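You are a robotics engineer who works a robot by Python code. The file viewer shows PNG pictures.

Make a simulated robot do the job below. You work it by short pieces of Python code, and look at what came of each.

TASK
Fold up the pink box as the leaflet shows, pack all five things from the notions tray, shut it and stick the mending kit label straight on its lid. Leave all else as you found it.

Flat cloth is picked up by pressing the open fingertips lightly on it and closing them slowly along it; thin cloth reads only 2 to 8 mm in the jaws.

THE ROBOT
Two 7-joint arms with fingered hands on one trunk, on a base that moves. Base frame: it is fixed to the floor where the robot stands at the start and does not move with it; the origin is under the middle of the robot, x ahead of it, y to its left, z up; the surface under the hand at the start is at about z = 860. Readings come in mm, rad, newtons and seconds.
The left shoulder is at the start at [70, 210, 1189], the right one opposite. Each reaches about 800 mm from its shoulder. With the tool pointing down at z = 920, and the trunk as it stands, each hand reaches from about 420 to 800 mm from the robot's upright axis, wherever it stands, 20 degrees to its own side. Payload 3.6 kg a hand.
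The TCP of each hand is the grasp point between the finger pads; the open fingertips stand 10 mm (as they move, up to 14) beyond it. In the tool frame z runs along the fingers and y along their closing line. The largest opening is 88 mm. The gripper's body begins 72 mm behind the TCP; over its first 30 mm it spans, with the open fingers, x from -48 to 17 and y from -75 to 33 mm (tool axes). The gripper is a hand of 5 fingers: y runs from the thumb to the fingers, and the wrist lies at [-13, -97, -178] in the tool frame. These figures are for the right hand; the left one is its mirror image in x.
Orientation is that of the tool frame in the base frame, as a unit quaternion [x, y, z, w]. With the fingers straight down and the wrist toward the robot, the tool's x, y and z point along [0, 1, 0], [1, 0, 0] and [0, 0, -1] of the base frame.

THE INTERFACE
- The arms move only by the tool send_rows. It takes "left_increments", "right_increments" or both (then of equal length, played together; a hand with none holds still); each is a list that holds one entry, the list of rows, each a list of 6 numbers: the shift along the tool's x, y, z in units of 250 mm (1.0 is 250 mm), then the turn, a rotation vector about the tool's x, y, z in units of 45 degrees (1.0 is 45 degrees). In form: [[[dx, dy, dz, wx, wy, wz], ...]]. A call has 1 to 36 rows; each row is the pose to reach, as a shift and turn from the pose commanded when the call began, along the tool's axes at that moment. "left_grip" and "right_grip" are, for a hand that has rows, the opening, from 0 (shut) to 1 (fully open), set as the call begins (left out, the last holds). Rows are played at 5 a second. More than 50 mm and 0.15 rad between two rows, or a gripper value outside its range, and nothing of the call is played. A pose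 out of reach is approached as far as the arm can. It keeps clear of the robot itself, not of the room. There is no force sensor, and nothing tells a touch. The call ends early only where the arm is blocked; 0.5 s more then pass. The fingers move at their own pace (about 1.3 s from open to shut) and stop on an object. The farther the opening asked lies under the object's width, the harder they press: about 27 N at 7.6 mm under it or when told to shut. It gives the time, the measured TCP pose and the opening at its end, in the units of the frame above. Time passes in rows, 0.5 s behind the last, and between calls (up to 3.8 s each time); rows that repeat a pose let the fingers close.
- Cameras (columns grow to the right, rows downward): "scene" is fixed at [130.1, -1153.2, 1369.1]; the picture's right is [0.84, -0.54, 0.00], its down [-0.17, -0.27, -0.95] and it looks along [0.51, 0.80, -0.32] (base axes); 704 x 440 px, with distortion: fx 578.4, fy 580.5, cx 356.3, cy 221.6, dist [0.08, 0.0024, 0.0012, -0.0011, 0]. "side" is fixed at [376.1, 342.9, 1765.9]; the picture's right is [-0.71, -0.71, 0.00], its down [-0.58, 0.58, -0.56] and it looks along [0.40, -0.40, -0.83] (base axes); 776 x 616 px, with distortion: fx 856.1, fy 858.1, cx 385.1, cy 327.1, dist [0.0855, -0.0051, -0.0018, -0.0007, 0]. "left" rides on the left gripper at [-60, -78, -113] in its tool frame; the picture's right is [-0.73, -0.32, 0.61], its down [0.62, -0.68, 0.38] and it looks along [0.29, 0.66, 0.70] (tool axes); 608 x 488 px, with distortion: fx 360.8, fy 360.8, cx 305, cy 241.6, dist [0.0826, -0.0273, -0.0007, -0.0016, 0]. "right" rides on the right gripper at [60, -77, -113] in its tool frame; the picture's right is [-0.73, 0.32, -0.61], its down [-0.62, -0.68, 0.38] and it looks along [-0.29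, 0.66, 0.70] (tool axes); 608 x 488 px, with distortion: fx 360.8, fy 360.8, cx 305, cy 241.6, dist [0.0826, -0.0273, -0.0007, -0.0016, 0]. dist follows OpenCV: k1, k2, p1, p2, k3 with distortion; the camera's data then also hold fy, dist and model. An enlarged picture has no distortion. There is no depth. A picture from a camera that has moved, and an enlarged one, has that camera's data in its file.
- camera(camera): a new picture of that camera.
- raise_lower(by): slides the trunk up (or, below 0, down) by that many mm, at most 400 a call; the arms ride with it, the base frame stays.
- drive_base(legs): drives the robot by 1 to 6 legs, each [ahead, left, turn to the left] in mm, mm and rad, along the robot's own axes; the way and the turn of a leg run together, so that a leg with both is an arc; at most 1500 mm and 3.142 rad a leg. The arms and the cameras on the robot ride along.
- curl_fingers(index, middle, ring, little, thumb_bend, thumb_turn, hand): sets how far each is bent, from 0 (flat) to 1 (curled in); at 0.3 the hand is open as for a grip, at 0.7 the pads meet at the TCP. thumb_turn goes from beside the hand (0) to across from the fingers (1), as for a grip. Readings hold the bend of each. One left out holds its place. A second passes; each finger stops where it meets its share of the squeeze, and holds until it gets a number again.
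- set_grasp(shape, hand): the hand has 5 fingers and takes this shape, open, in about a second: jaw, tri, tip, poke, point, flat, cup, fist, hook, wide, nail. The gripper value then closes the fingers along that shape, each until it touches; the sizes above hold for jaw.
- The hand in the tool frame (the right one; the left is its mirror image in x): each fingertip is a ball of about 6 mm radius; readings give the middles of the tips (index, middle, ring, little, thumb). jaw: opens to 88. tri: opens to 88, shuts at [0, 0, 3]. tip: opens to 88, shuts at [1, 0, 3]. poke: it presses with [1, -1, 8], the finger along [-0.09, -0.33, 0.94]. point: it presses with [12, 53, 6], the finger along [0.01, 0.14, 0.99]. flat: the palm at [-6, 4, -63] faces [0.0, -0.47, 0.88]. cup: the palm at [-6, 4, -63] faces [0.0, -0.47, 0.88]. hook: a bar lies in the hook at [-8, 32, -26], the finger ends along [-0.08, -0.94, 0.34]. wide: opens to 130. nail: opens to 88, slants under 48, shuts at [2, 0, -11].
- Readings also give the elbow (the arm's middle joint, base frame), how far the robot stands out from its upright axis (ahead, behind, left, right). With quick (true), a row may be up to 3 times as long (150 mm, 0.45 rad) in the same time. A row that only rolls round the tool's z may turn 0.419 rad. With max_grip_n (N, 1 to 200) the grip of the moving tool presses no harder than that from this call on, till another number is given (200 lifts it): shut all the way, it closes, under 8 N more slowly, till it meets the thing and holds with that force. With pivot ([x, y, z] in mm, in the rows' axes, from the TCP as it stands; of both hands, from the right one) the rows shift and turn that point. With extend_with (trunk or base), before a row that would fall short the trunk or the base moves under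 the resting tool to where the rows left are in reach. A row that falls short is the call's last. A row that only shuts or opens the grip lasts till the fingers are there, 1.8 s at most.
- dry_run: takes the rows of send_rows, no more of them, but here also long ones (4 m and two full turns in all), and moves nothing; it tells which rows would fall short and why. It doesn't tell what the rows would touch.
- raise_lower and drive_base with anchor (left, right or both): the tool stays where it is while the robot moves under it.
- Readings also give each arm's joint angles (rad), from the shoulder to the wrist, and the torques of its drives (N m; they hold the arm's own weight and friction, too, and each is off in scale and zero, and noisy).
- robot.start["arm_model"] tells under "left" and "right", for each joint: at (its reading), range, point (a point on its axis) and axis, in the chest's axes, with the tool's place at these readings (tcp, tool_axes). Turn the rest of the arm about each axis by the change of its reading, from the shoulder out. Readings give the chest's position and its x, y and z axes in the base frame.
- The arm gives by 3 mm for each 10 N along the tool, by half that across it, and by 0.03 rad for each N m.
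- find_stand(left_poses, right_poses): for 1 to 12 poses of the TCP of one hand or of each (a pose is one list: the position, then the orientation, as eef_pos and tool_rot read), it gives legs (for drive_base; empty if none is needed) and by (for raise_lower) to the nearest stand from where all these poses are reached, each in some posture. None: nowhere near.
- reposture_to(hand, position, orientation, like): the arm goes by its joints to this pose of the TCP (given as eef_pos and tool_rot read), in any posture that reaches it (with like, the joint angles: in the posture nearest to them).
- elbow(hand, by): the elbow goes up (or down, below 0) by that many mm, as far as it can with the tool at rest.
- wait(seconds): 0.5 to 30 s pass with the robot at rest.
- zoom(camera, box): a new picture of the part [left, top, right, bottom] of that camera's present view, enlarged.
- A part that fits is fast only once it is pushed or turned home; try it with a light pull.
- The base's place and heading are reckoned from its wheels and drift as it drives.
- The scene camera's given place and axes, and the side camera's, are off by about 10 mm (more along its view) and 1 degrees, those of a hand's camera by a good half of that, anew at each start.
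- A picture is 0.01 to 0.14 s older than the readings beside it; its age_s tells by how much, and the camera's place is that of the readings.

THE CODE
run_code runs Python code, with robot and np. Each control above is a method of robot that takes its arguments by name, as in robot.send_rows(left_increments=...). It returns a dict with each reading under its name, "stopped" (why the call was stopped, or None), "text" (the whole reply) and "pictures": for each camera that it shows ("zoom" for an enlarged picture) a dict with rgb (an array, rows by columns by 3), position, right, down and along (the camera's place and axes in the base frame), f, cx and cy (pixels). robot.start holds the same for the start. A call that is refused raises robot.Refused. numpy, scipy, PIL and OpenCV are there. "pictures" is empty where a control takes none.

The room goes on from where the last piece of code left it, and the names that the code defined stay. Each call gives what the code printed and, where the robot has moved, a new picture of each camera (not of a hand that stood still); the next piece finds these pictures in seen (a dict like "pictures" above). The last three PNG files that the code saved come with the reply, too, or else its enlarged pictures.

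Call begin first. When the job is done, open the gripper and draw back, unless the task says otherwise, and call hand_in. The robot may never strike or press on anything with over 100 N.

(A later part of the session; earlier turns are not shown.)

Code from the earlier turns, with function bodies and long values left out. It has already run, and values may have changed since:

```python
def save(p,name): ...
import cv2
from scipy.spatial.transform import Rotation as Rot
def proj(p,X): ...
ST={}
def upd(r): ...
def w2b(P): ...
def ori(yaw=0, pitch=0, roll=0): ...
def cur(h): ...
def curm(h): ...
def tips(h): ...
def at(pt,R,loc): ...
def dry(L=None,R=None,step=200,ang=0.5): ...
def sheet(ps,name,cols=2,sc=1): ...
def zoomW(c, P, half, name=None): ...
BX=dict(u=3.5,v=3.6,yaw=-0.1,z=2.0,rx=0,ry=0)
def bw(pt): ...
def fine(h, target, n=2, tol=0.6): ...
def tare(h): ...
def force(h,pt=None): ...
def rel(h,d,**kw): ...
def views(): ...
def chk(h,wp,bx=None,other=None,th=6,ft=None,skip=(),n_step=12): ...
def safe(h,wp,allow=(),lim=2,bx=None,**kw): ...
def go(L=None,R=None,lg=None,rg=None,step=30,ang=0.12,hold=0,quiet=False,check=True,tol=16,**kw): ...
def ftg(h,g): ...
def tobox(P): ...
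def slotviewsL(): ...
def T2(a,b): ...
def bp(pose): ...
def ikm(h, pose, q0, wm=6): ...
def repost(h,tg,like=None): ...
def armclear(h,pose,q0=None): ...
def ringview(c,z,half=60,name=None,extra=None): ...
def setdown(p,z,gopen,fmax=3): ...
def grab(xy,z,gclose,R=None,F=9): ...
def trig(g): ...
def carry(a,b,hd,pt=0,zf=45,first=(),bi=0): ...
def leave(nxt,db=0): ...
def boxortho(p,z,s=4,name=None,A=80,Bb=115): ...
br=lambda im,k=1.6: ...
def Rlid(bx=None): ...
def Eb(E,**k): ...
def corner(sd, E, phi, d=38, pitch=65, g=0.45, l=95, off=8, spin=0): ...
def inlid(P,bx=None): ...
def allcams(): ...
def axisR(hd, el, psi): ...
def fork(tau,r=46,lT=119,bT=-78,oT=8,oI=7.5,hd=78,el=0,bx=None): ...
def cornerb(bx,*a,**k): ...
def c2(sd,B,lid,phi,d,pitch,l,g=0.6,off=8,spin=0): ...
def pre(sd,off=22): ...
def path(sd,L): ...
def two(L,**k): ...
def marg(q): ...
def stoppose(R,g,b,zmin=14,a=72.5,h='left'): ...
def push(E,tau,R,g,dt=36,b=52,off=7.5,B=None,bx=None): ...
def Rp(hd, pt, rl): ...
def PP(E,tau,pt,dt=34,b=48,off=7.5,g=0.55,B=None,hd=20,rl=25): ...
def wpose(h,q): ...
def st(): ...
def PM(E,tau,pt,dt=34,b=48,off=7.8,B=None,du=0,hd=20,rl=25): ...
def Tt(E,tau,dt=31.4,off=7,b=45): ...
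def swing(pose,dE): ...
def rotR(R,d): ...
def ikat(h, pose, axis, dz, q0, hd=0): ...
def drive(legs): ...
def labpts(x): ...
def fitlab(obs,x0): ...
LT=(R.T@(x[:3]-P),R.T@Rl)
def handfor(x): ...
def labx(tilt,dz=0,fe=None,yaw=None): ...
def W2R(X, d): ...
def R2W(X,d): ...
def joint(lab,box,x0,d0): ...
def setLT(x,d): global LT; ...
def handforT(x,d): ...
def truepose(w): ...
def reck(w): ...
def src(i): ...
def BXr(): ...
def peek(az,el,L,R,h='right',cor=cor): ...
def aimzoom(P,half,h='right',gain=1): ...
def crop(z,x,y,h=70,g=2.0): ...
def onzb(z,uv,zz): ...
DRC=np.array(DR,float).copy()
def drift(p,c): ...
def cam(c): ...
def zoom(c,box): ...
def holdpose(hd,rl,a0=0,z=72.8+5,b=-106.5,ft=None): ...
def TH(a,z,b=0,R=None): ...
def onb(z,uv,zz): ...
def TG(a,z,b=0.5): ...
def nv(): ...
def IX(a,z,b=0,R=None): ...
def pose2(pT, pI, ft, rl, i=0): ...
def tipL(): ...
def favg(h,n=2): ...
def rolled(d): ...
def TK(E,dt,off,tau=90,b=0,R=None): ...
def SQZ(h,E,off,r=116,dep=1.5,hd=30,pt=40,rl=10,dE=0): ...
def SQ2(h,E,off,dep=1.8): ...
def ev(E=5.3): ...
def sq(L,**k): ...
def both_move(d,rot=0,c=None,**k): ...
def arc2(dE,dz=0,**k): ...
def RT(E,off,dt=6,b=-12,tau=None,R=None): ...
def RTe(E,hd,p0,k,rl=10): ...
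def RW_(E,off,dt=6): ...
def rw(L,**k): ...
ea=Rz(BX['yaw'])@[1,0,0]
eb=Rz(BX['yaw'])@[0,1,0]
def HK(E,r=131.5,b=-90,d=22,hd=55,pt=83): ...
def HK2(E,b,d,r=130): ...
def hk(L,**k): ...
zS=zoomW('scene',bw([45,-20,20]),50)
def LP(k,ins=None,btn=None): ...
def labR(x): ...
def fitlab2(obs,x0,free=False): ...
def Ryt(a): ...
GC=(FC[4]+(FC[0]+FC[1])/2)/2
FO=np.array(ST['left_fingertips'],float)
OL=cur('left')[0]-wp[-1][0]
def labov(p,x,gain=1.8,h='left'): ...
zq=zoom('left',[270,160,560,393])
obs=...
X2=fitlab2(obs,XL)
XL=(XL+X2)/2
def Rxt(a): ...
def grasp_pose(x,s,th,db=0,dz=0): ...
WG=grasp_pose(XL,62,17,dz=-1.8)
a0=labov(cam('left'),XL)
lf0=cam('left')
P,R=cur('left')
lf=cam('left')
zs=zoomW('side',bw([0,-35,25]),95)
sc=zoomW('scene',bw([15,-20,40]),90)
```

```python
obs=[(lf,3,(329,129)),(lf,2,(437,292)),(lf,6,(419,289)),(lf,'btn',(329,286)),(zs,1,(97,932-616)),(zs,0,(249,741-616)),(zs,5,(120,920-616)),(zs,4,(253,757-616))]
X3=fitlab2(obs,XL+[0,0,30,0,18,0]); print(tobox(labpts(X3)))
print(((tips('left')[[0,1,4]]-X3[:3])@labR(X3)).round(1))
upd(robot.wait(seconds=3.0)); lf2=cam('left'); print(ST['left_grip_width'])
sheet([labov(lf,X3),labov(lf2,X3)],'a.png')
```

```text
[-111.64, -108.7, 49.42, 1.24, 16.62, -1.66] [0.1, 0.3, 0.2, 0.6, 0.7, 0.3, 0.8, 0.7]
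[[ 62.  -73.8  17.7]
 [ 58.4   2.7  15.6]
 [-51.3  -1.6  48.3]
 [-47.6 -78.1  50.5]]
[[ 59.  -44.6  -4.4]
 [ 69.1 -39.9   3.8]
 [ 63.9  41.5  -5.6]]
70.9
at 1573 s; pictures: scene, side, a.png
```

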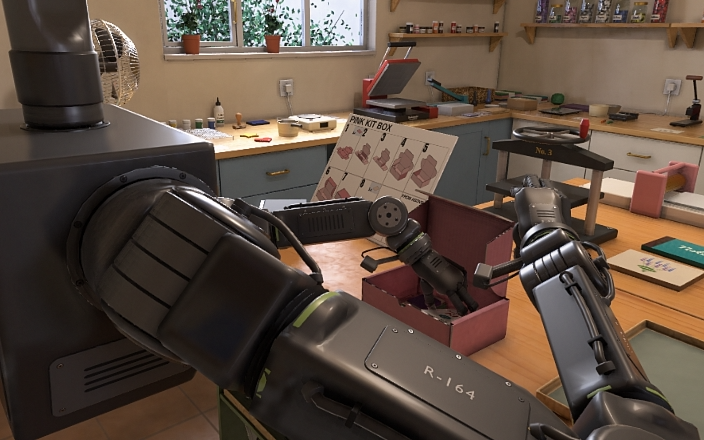

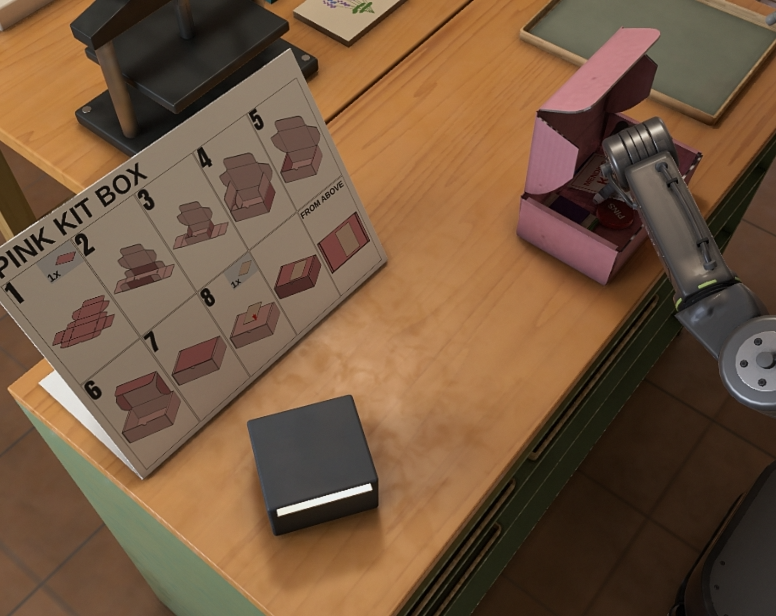

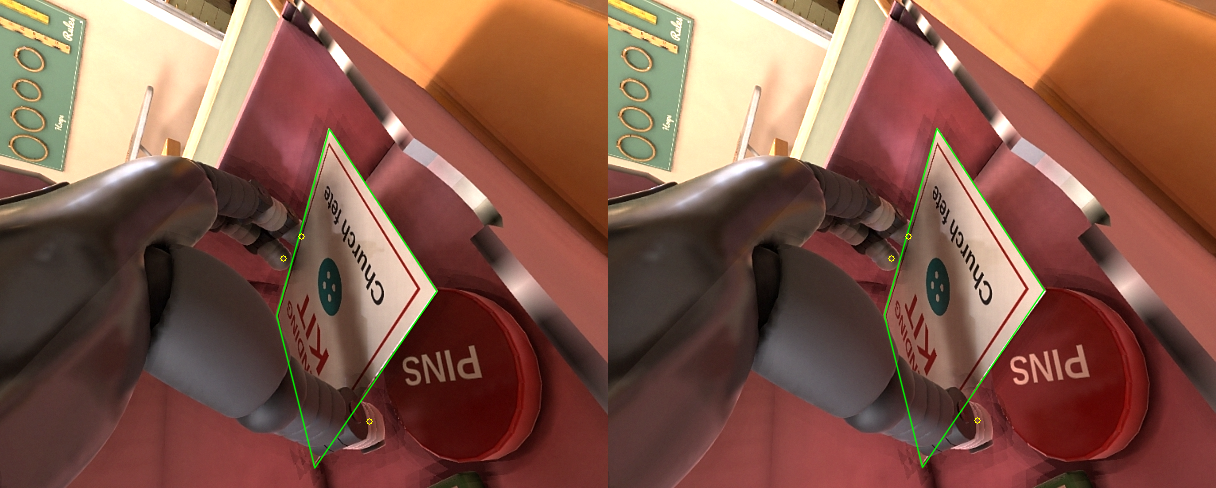

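```python
r=upd(robot.curl_fingers(hand='left',middle=0.3)); print(r['left_bend'],ST['left_grip_width'])
a0=cam('left')
P,R=cur('left'); go(L=[(P+[0,0,-6],R),(P+[0,0,-13],R)],step=2.5,hold=1,quiet=True)
a1=cam('left'); print(ST['left_bend'],ST['left_grip_width'],np.round(ST['left_fingertips'],1)[[0,1,4]].tolist())
go(L=[(P+[0,0,-6],R),(P+[0,0,6],R)],step=2.5,hold=2,quiet=True)
lf=cam('left'); zs=zoomW('side',bw([0,-35,25]),95); print(ST['left_bend'],ST['left_grip_width'])
sheet([br(p['rgb'],1.8) for p in (a0,a1,lf,zs)],'a.png')
```

```text
[0.37, 0.33, 0.99, 0.99, 0.39, 0.98] 70.0
[0.37, 0.33, 0.99, 0.99, 0.4, 0.98] 70.0 [[-7.1, 42.5, 3.2], [9.7, 47.2, 4.1], [0.1, -41.7, 2.6]]
[0.37, 0.33, 0.99, 0.99, 0.4, 0.98] 70.0
at 1578 s; pictures: scene, left, side, a.png
```

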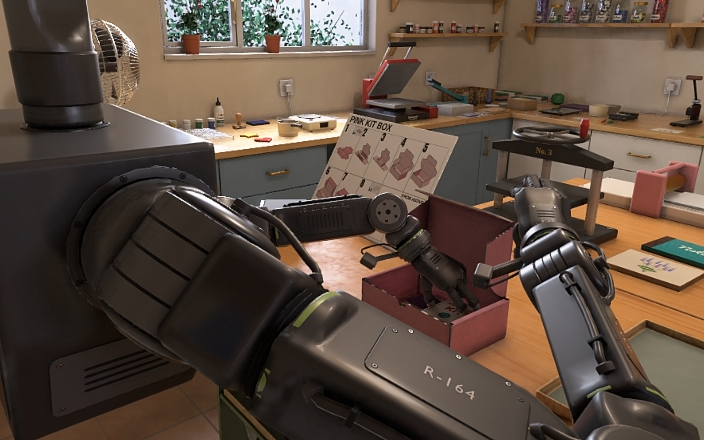

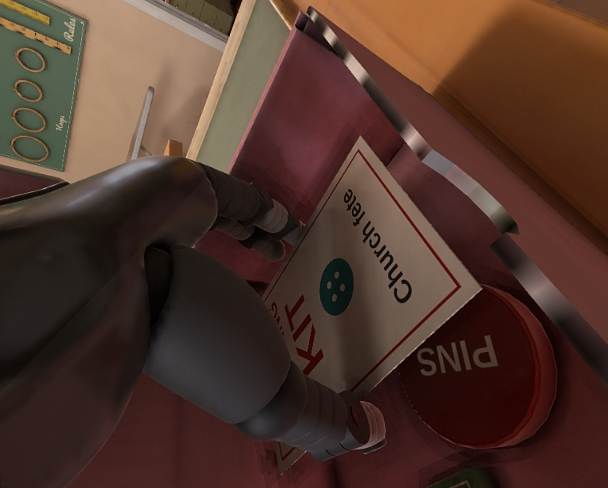

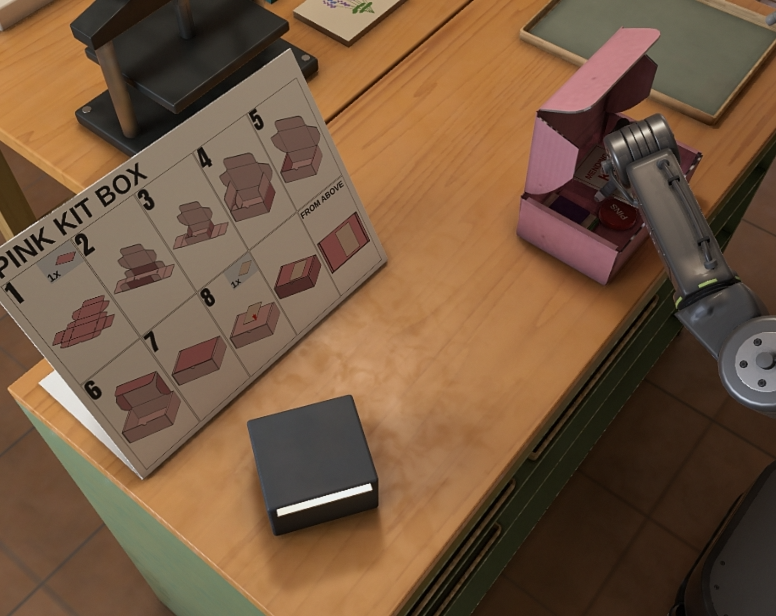

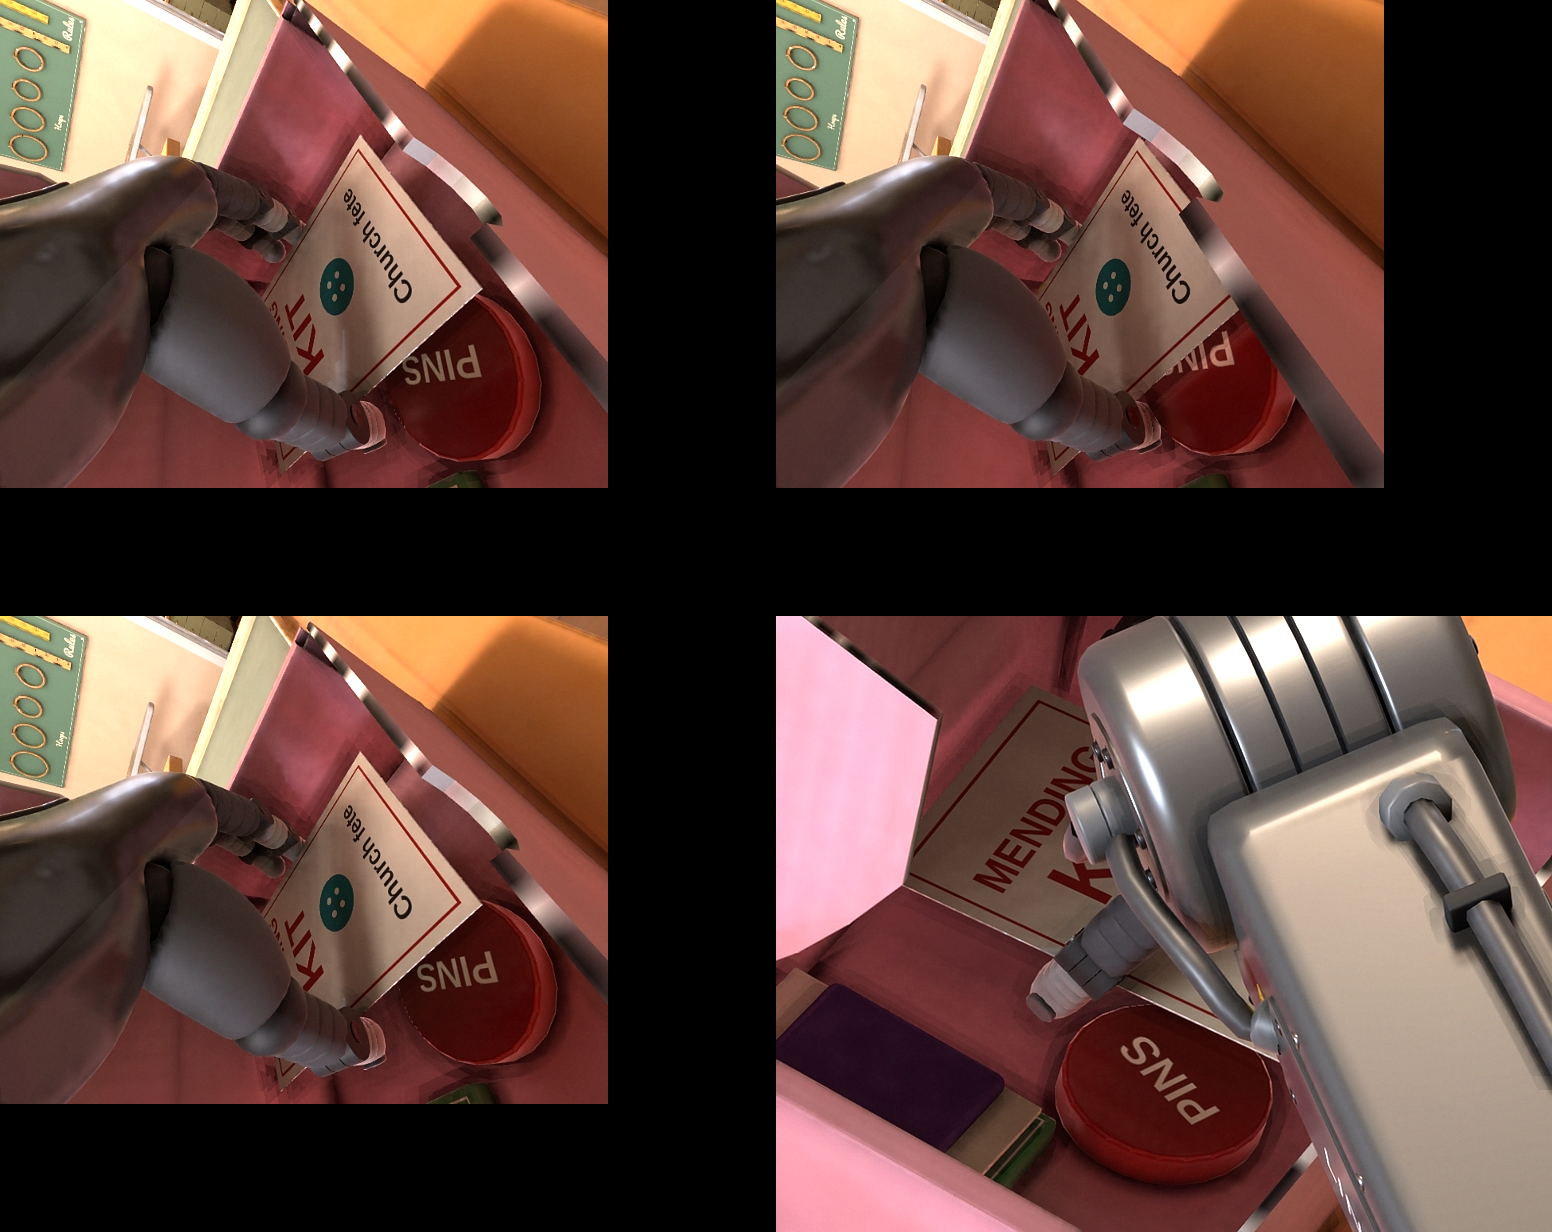

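```python
upd(robot.wait(seconds=15.0)); lf1=cam('left')
d=np.abs(lf1['rgb'].astype(int)-lf['rgb'].astype(int)).sum(2); print(ST['left_grip_width'],(d>60).sum())
obs=[(lf1,3,(360,136)),(lf1,2,(482,288)),(lf1,6,(461,286)),(lf1,'btn',(336,287)),(zs,0,(1030-776,686-616)),(zs,4,(1035-776,702-616)),(zs,5,(909-776,875-616))]
X4=fitlab2(obs,XL+[0,0,19,0,0,0]); print(tobox(labpts(X4))); print(((tips('left')[[0,1,4]]-X4[:3])@labR(X4)).round(1))
sheet([labov(lf,X4),labov(lf1,X4)],'a.png')
```

```text
70.0 848
[-115.09, -107.1, 40.66, 2.13, 1.58, -1.89] [0.6, 0.4, 0.1, 0.3, 0.3, 0.3, 2.3]
[[ 63.5 -70.3  38.8]
 [ 59.2   6.1  36.2]
 [-55.1  -0.1  39.4]
 [-50.8 -76.5  41.9]]
[[ 56.9 -43.9  -3.4]
 [ 72.9 -48.1   2.3]
 [ 62.5  40.4  -5.1]]
at 1593 s; pictures: scene, side, a.png
```

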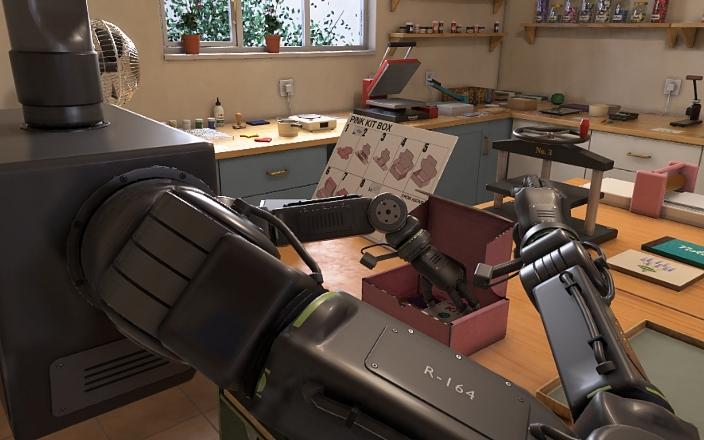

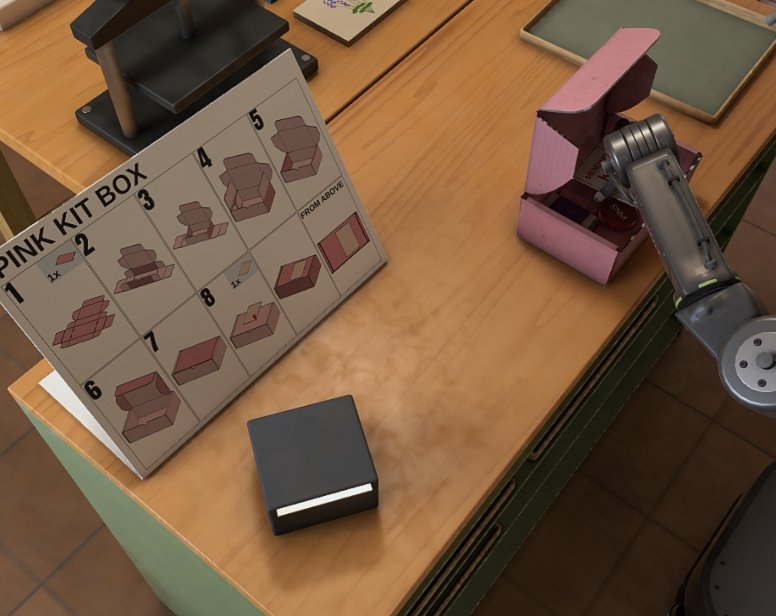

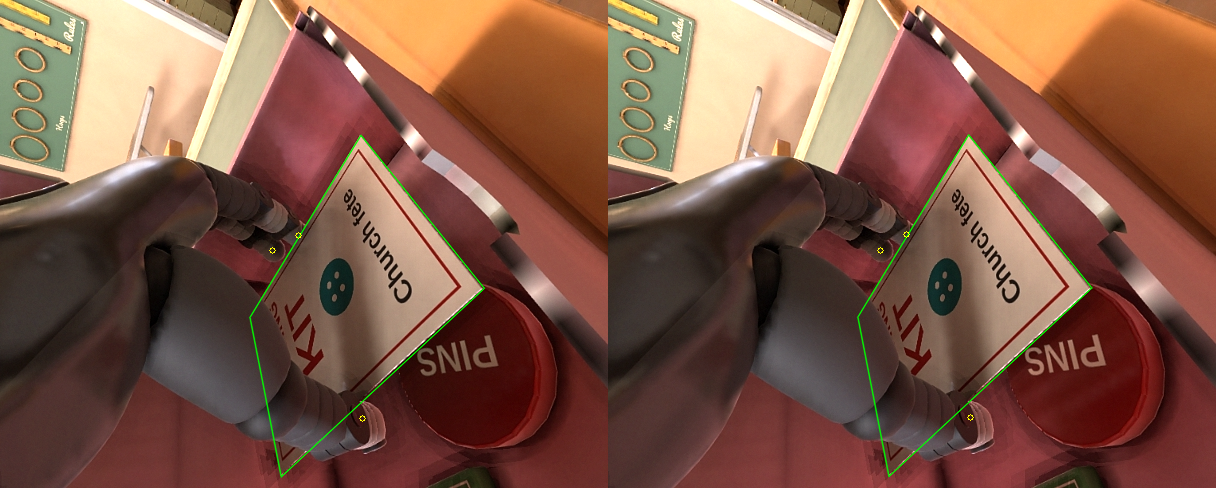

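```python
def setLT2(x):
    global LT
    P,R=curm('left'); LT=(R.T@(x[:3]-P),R.T@labR(x))
setLT2(X4)
def labnow():
    P,R=curm('left'); return np.r_[P+R@LT[0],Rot.from_matrix(R@LT[1]).as_euler('ZYX',degrees=True)]
P,R=cur('left')
wp=[(P-ea*5+eb*6+[0,0,25],R),(P-ea*7+eb*12+[0,0,46],R),(P-ea*22+eb*20+[0,0,62],R)]
print(chk('left',wp,th=16)); 
safe('left',wp,step=8,hold=1,quiet=True)
lf=cam('left'); zs=zoomW('side',bw([0,-10,50]),130)
XP=np.array([-125,170,100,0,0,0.]); w=handfor(XP)
wp=[(cur('left')[0]+[-12,40,12],cur('left')[1]),w,handfor(np.array([-120,215,40,0,0,0.]))]
print(chk('left',wp,th=16),dry(L=wp,step=60).split('\n')[0])
sheet([labov(lf,labnow()),labov(zs,labnow(),1.2)],'a.png')
```

```text
{'mid-tR': (12.0, 0), 'mid-iR': (11.0, 0)}
{'lit-dL': (11.0, 10)} every row is in reach
at 1595 s; pictures: scene, left, side, a.png
```

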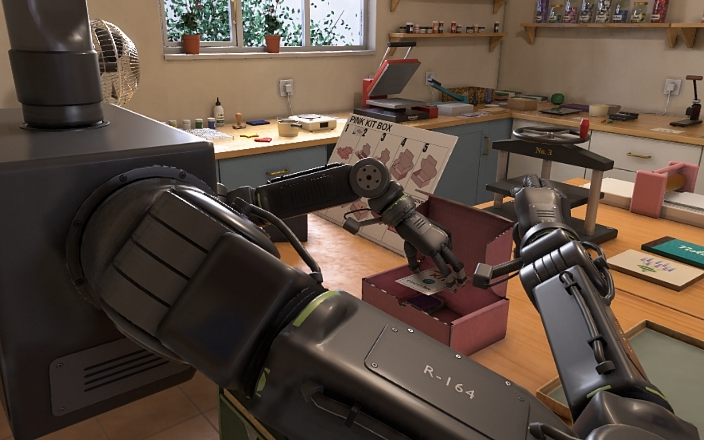

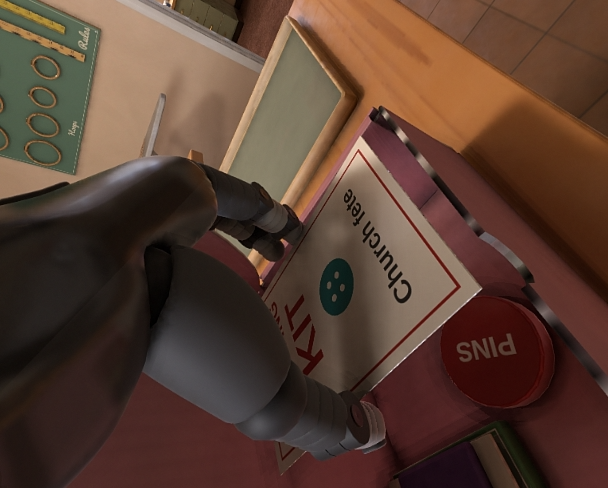

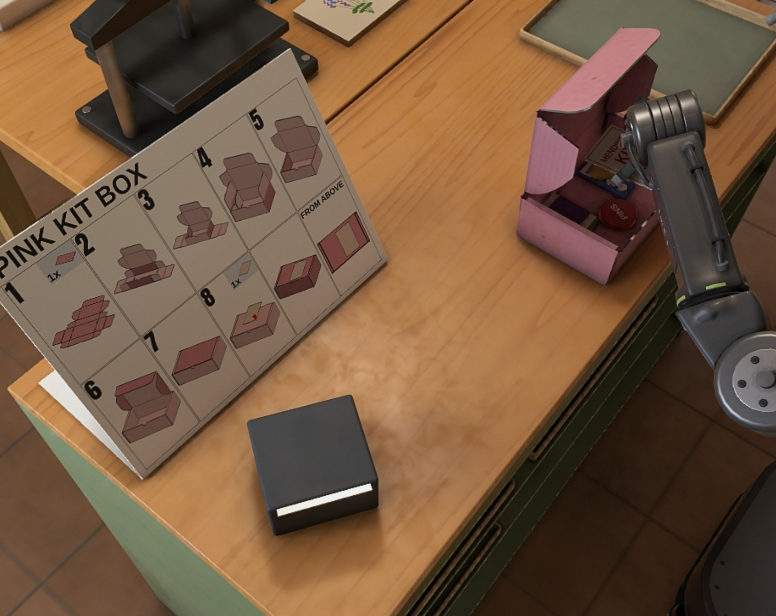

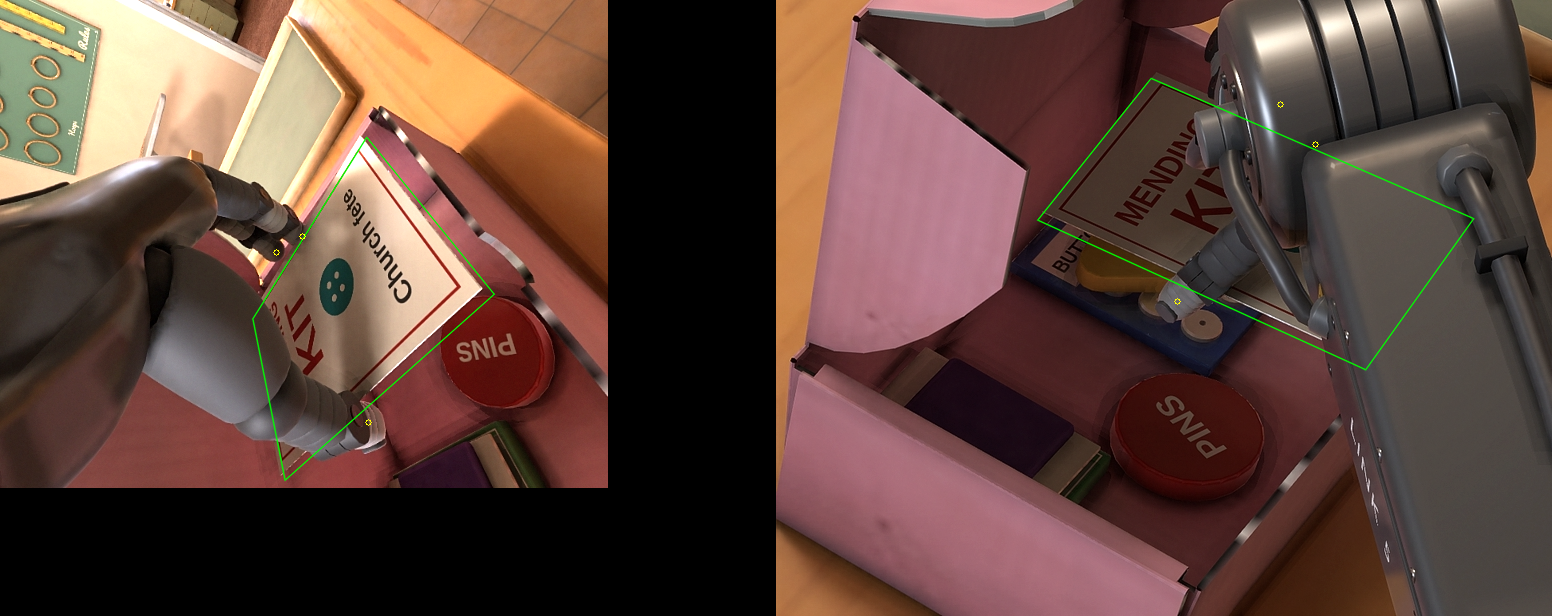

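```python
wp=[handfor(np.array(x,float)) for x in ([-168,-70,104,0,0,0],[-168,130,104,0,0,0],[-130,185,70,0,0,0],[-110,200,26,0,0,0])]
print(chk('left',wp,th=16))
safe('left',wp,step=12,hold=1)
lf=cam('left'); ps=[zoomW('side',bw([10,0,80]),200),cam('right'),lf,zoomW('scene',bw([10,0,110]),210)]
zi=zoomW('side',bw([0,0,15]),115)
sheet([br(zi['rgb']),labov(lf,labnow(),1.1)],'a.png')
```

```text
{'thumb-table': (14.0, 32)}
left P [-50.3 201.2  24.9] err [-2.2  2.3 -0.8] rerr [-0.1 -0.1  0.3] w 69.8 q [0.92, 0.76, -0.73, 0.87, 1.76, -1.26, -1.86] elb [-394.1  270.8  216.2]
at 1602 s; pictures: scene, left, side, a.png
```

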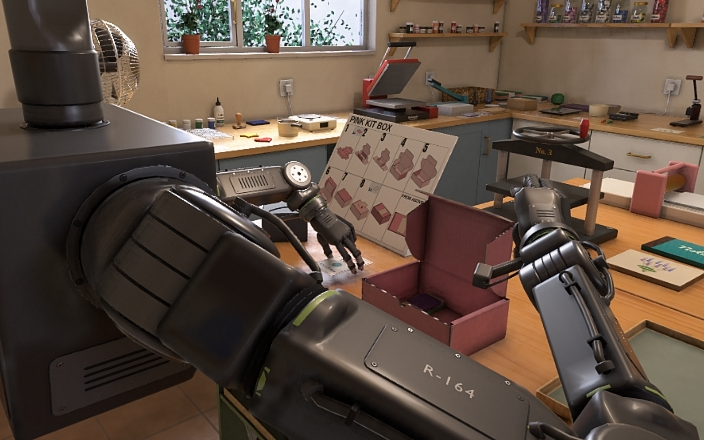

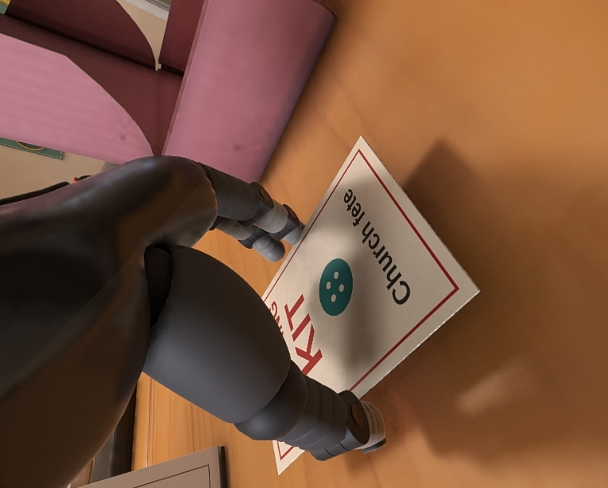

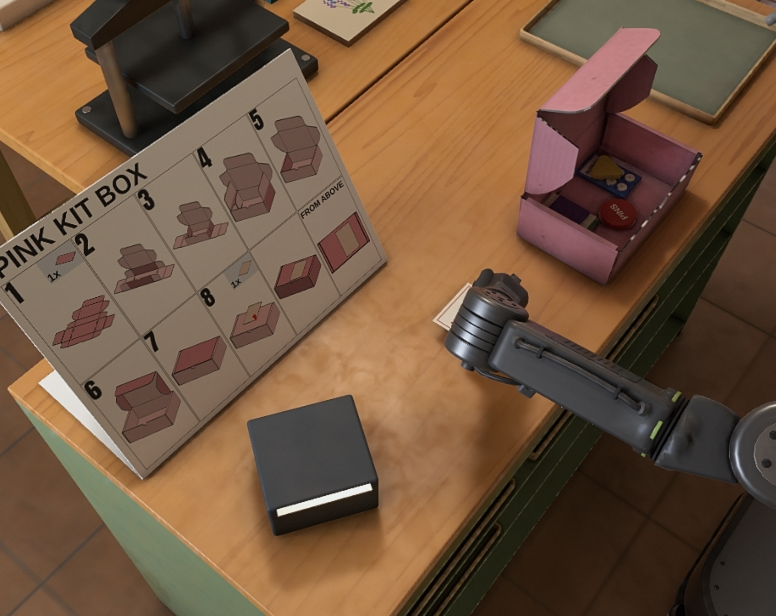

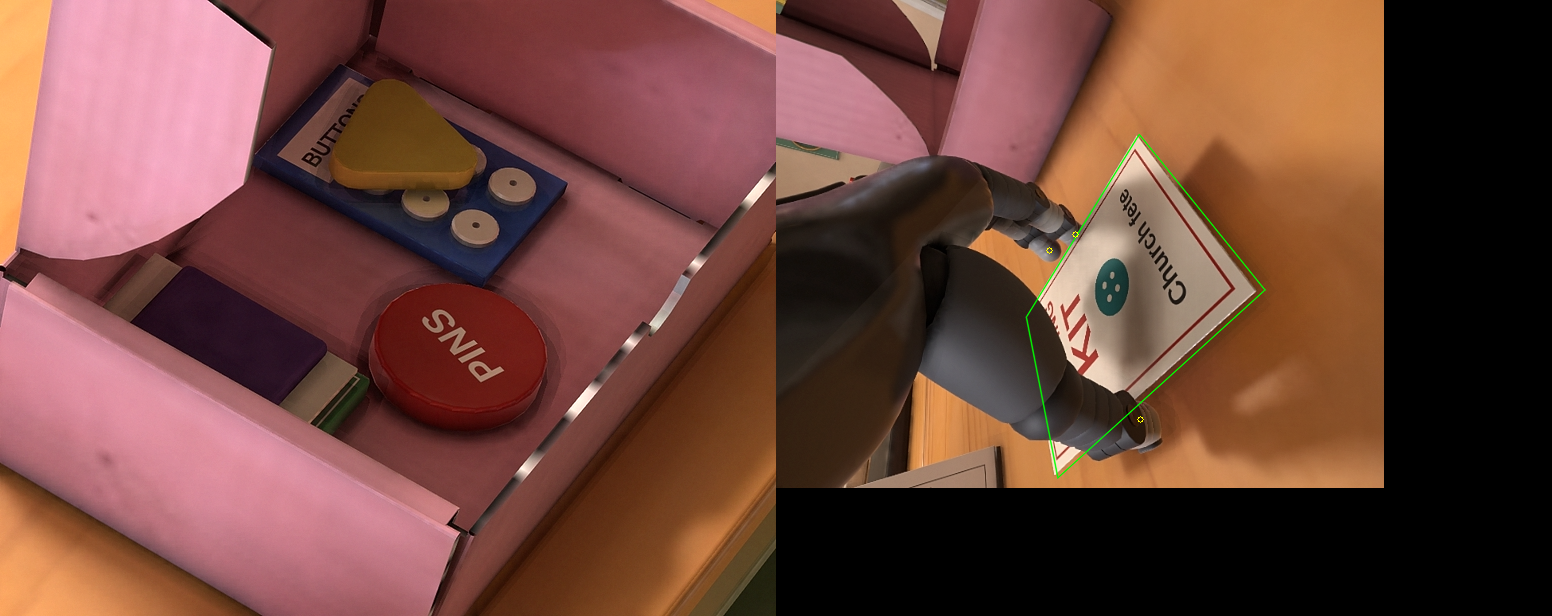

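```python
w=handfor(np.array([-205,235,24,0,0,0.]))
safe('left',[w],step=10,hold=1); fine('left',w)
lf=cam('left'); zs=zoomW('side',[-165,235,10],110)
im=[]
for p in (lf,zs):
    i=labov(p,labnow(),1.1); E_=np.array([W2R([-171,v,0],DRC) for v in np.arange(100,380,10)]); uv=proj(p,w2b(E_))
    for q in uv:
        if q[0]>-5e3: cv2.circle(i,tuple(q.astype(int).tolist()),2,(0,255,255),-1)
    im.append(i)
sheet(im,'a.png'); print(labnow(),W2R([-171,249,0],DRC))
```

```text
left P [-144.3  233.3   21.9] err [-1.1 -0.6 -1.8] rerr [-0.1 -0.2  0.5] w 69.7 q [0.55, 1.08, -0.6, 1.35, 1.9, -1.14, -1.79] elb [-487.7  341.2  219.4]
[-204.2  233.4   23.4    0.3   -0.2   -0.1] [-170.9  237.7    0. ]
at 1606 s; pictures: scene, left, side, a.png
```

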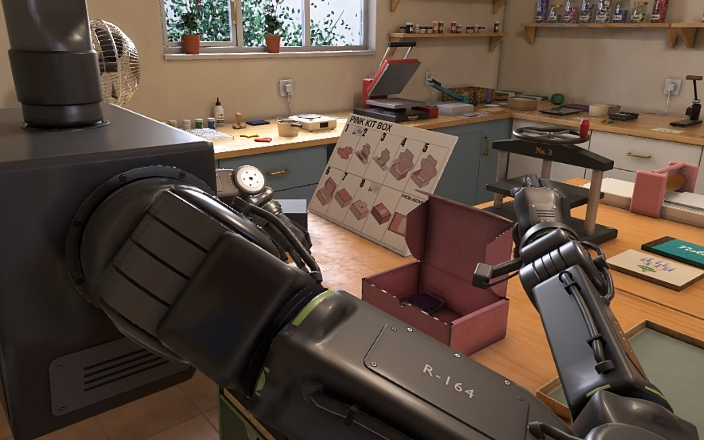

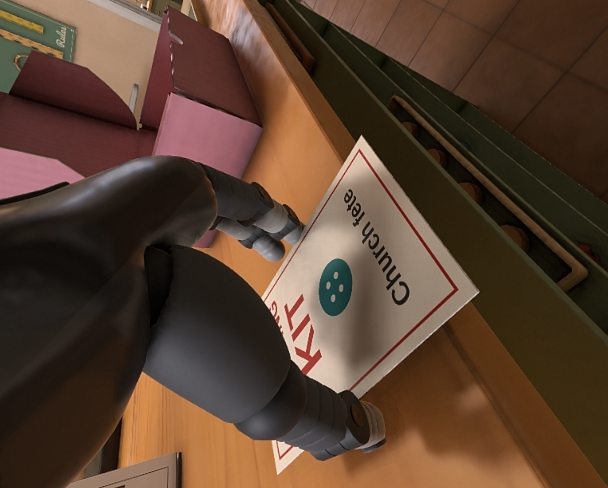

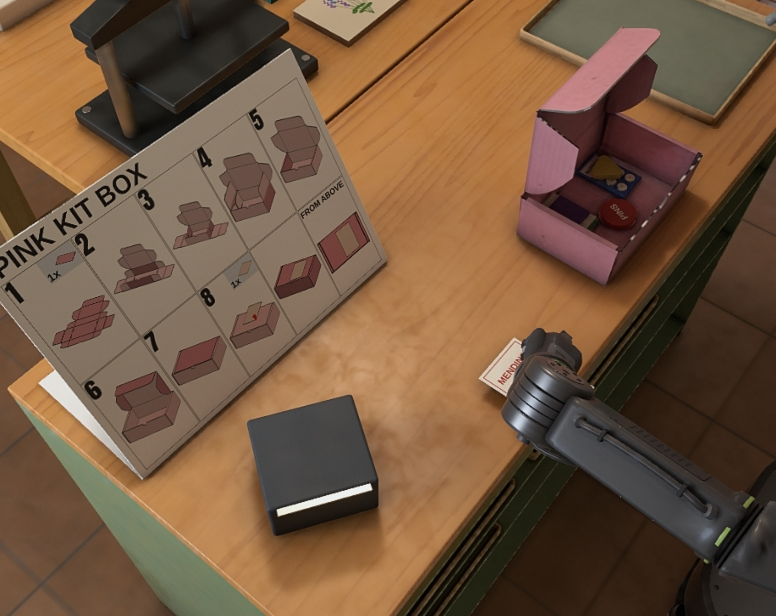

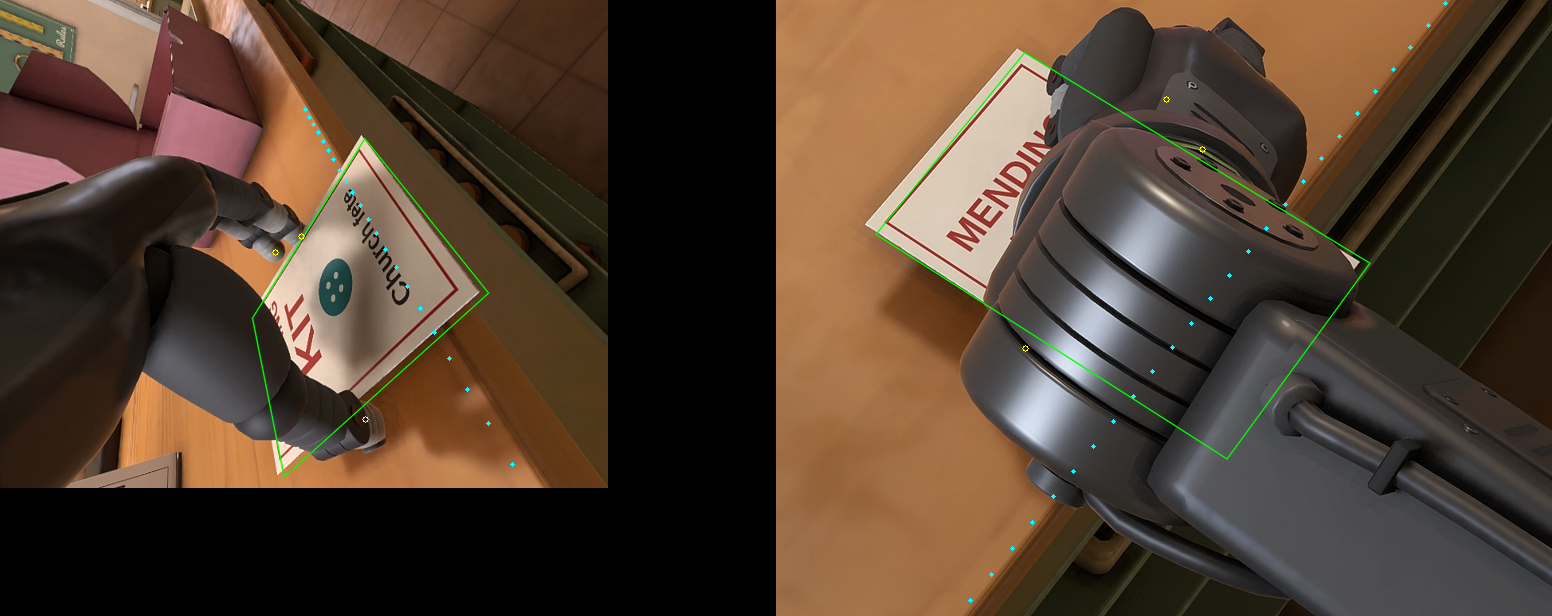

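```python
print(BX)
ps=[cam('side'),cam('scene'),cam('left'),cam('right')]
sheet(ps,'a.png')
```

```text
{'u': -61.5, 'v': -69.7, 'yaw': -1.0, 'z': 2, 'rx': 0, 'ry': -0.3, 'F': 86.4, 'B': 83.8, 'lid': 4.9, 'tuck': 71.1, 'eFL': 90, 'eBL': 94, 'sL': 89, 'tL': 80, 'iL': 99, 'dL': 92.9, 'eFR': 92.0, 'eBR': 85.2, 'sR': 89, 'tR': 80, 'iR': 99, 'dR': 95.0}
at 1606 s; pictures: a.png
```

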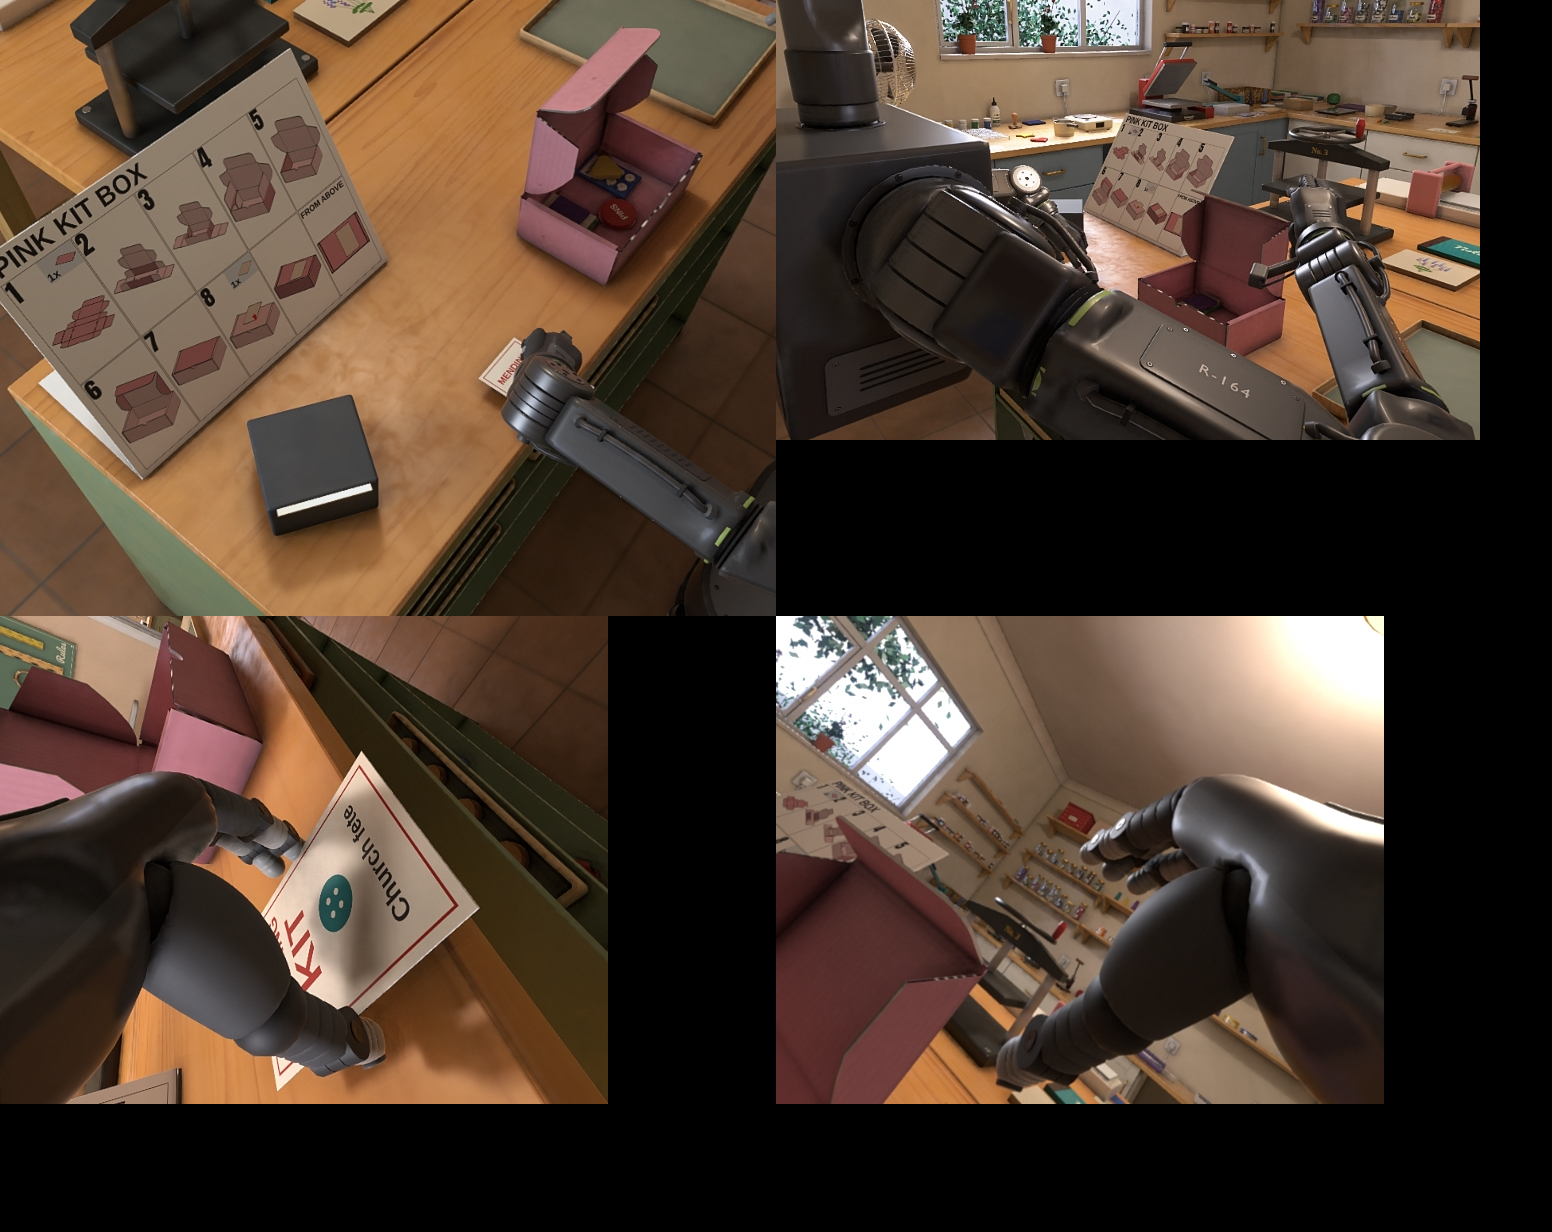

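```python
print(labnow(), tips('left').round(1).tolist())
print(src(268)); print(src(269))
```

```text
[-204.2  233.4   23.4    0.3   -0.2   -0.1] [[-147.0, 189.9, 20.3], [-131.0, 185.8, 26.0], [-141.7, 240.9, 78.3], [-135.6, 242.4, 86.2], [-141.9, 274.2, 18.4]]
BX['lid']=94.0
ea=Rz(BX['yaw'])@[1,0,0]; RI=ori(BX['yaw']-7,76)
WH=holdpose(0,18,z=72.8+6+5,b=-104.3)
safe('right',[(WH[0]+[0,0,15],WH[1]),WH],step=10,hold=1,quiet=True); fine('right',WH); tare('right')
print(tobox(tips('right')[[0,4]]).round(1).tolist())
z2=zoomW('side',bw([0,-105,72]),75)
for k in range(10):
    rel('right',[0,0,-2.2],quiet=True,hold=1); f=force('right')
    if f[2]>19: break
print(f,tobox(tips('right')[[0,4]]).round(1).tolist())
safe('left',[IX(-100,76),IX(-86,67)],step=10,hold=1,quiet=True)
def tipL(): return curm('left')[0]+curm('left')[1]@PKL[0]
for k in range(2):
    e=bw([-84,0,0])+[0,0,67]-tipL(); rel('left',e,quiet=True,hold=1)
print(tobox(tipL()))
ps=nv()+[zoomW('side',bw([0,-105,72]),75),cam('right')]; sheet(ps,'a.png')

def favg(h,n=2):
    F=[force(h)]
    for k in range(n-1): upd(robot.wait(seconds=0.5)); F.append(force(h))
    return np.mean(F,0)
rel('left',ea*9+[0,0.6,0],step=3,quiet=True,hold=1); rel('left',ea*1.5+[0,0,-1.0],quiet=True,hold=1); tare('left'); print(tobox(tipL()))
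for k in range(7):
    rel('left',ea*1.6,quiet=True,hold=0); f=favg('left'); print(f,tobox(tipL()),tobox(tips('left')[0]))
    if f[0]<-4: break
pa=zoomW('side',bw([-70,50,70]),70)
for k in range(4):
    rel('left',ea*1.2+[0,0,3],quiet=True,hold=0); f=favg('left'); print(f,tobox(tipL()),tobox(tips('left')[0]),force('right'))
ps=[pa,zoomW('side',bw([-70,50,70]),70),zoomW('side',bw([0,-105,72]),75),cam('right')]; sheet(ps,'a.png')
at 1606 s; pictures: none, as the robot has not moved
```

```python
rel('left',[-6,0,-6],step=3,hold=1,quiet=True)
print(labnow(), tips('left')[[0,4]].round(1).tolist())
tare('left')
for k in range(6):
    rel('left',[0,0,-1.5],hold=1,quiet=True); f=force('left'); print(f.round(1),tips('left')[[0,4],2].round(1))
    if f[2]>2.5 or tips('left')[4,2]<6.3: break
ps=[zoomW('side',[-160,233,10],110),cam('left')]; sheet(ps,'a.png'); print(labnow())
```

```text
[-211.   234.5   17.5    0.2   -0.2   -0.1] [[-153.9, 190.8, 14.4], [-148.7, 275.2, 12.5]]
[ 0.6 -0.5 -0.1] [14.9 13. ]
[ 0.8 -0.4 -0.3] [11.3  9.4]
[-0.3  0.3  1.2] [10.9  9. ]
[ 0.8 -0.6 -0.1] [8.6 6.7]
[-0.7  0.4  1.4] [9.2 7.3]
[-0.8 -0.5  4.4] [7.5 6.4]
[-211.9  234.    10.9    0.3   -0.1    0.1]
at 1611 s; pictures: scene, left, side, a.png
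```

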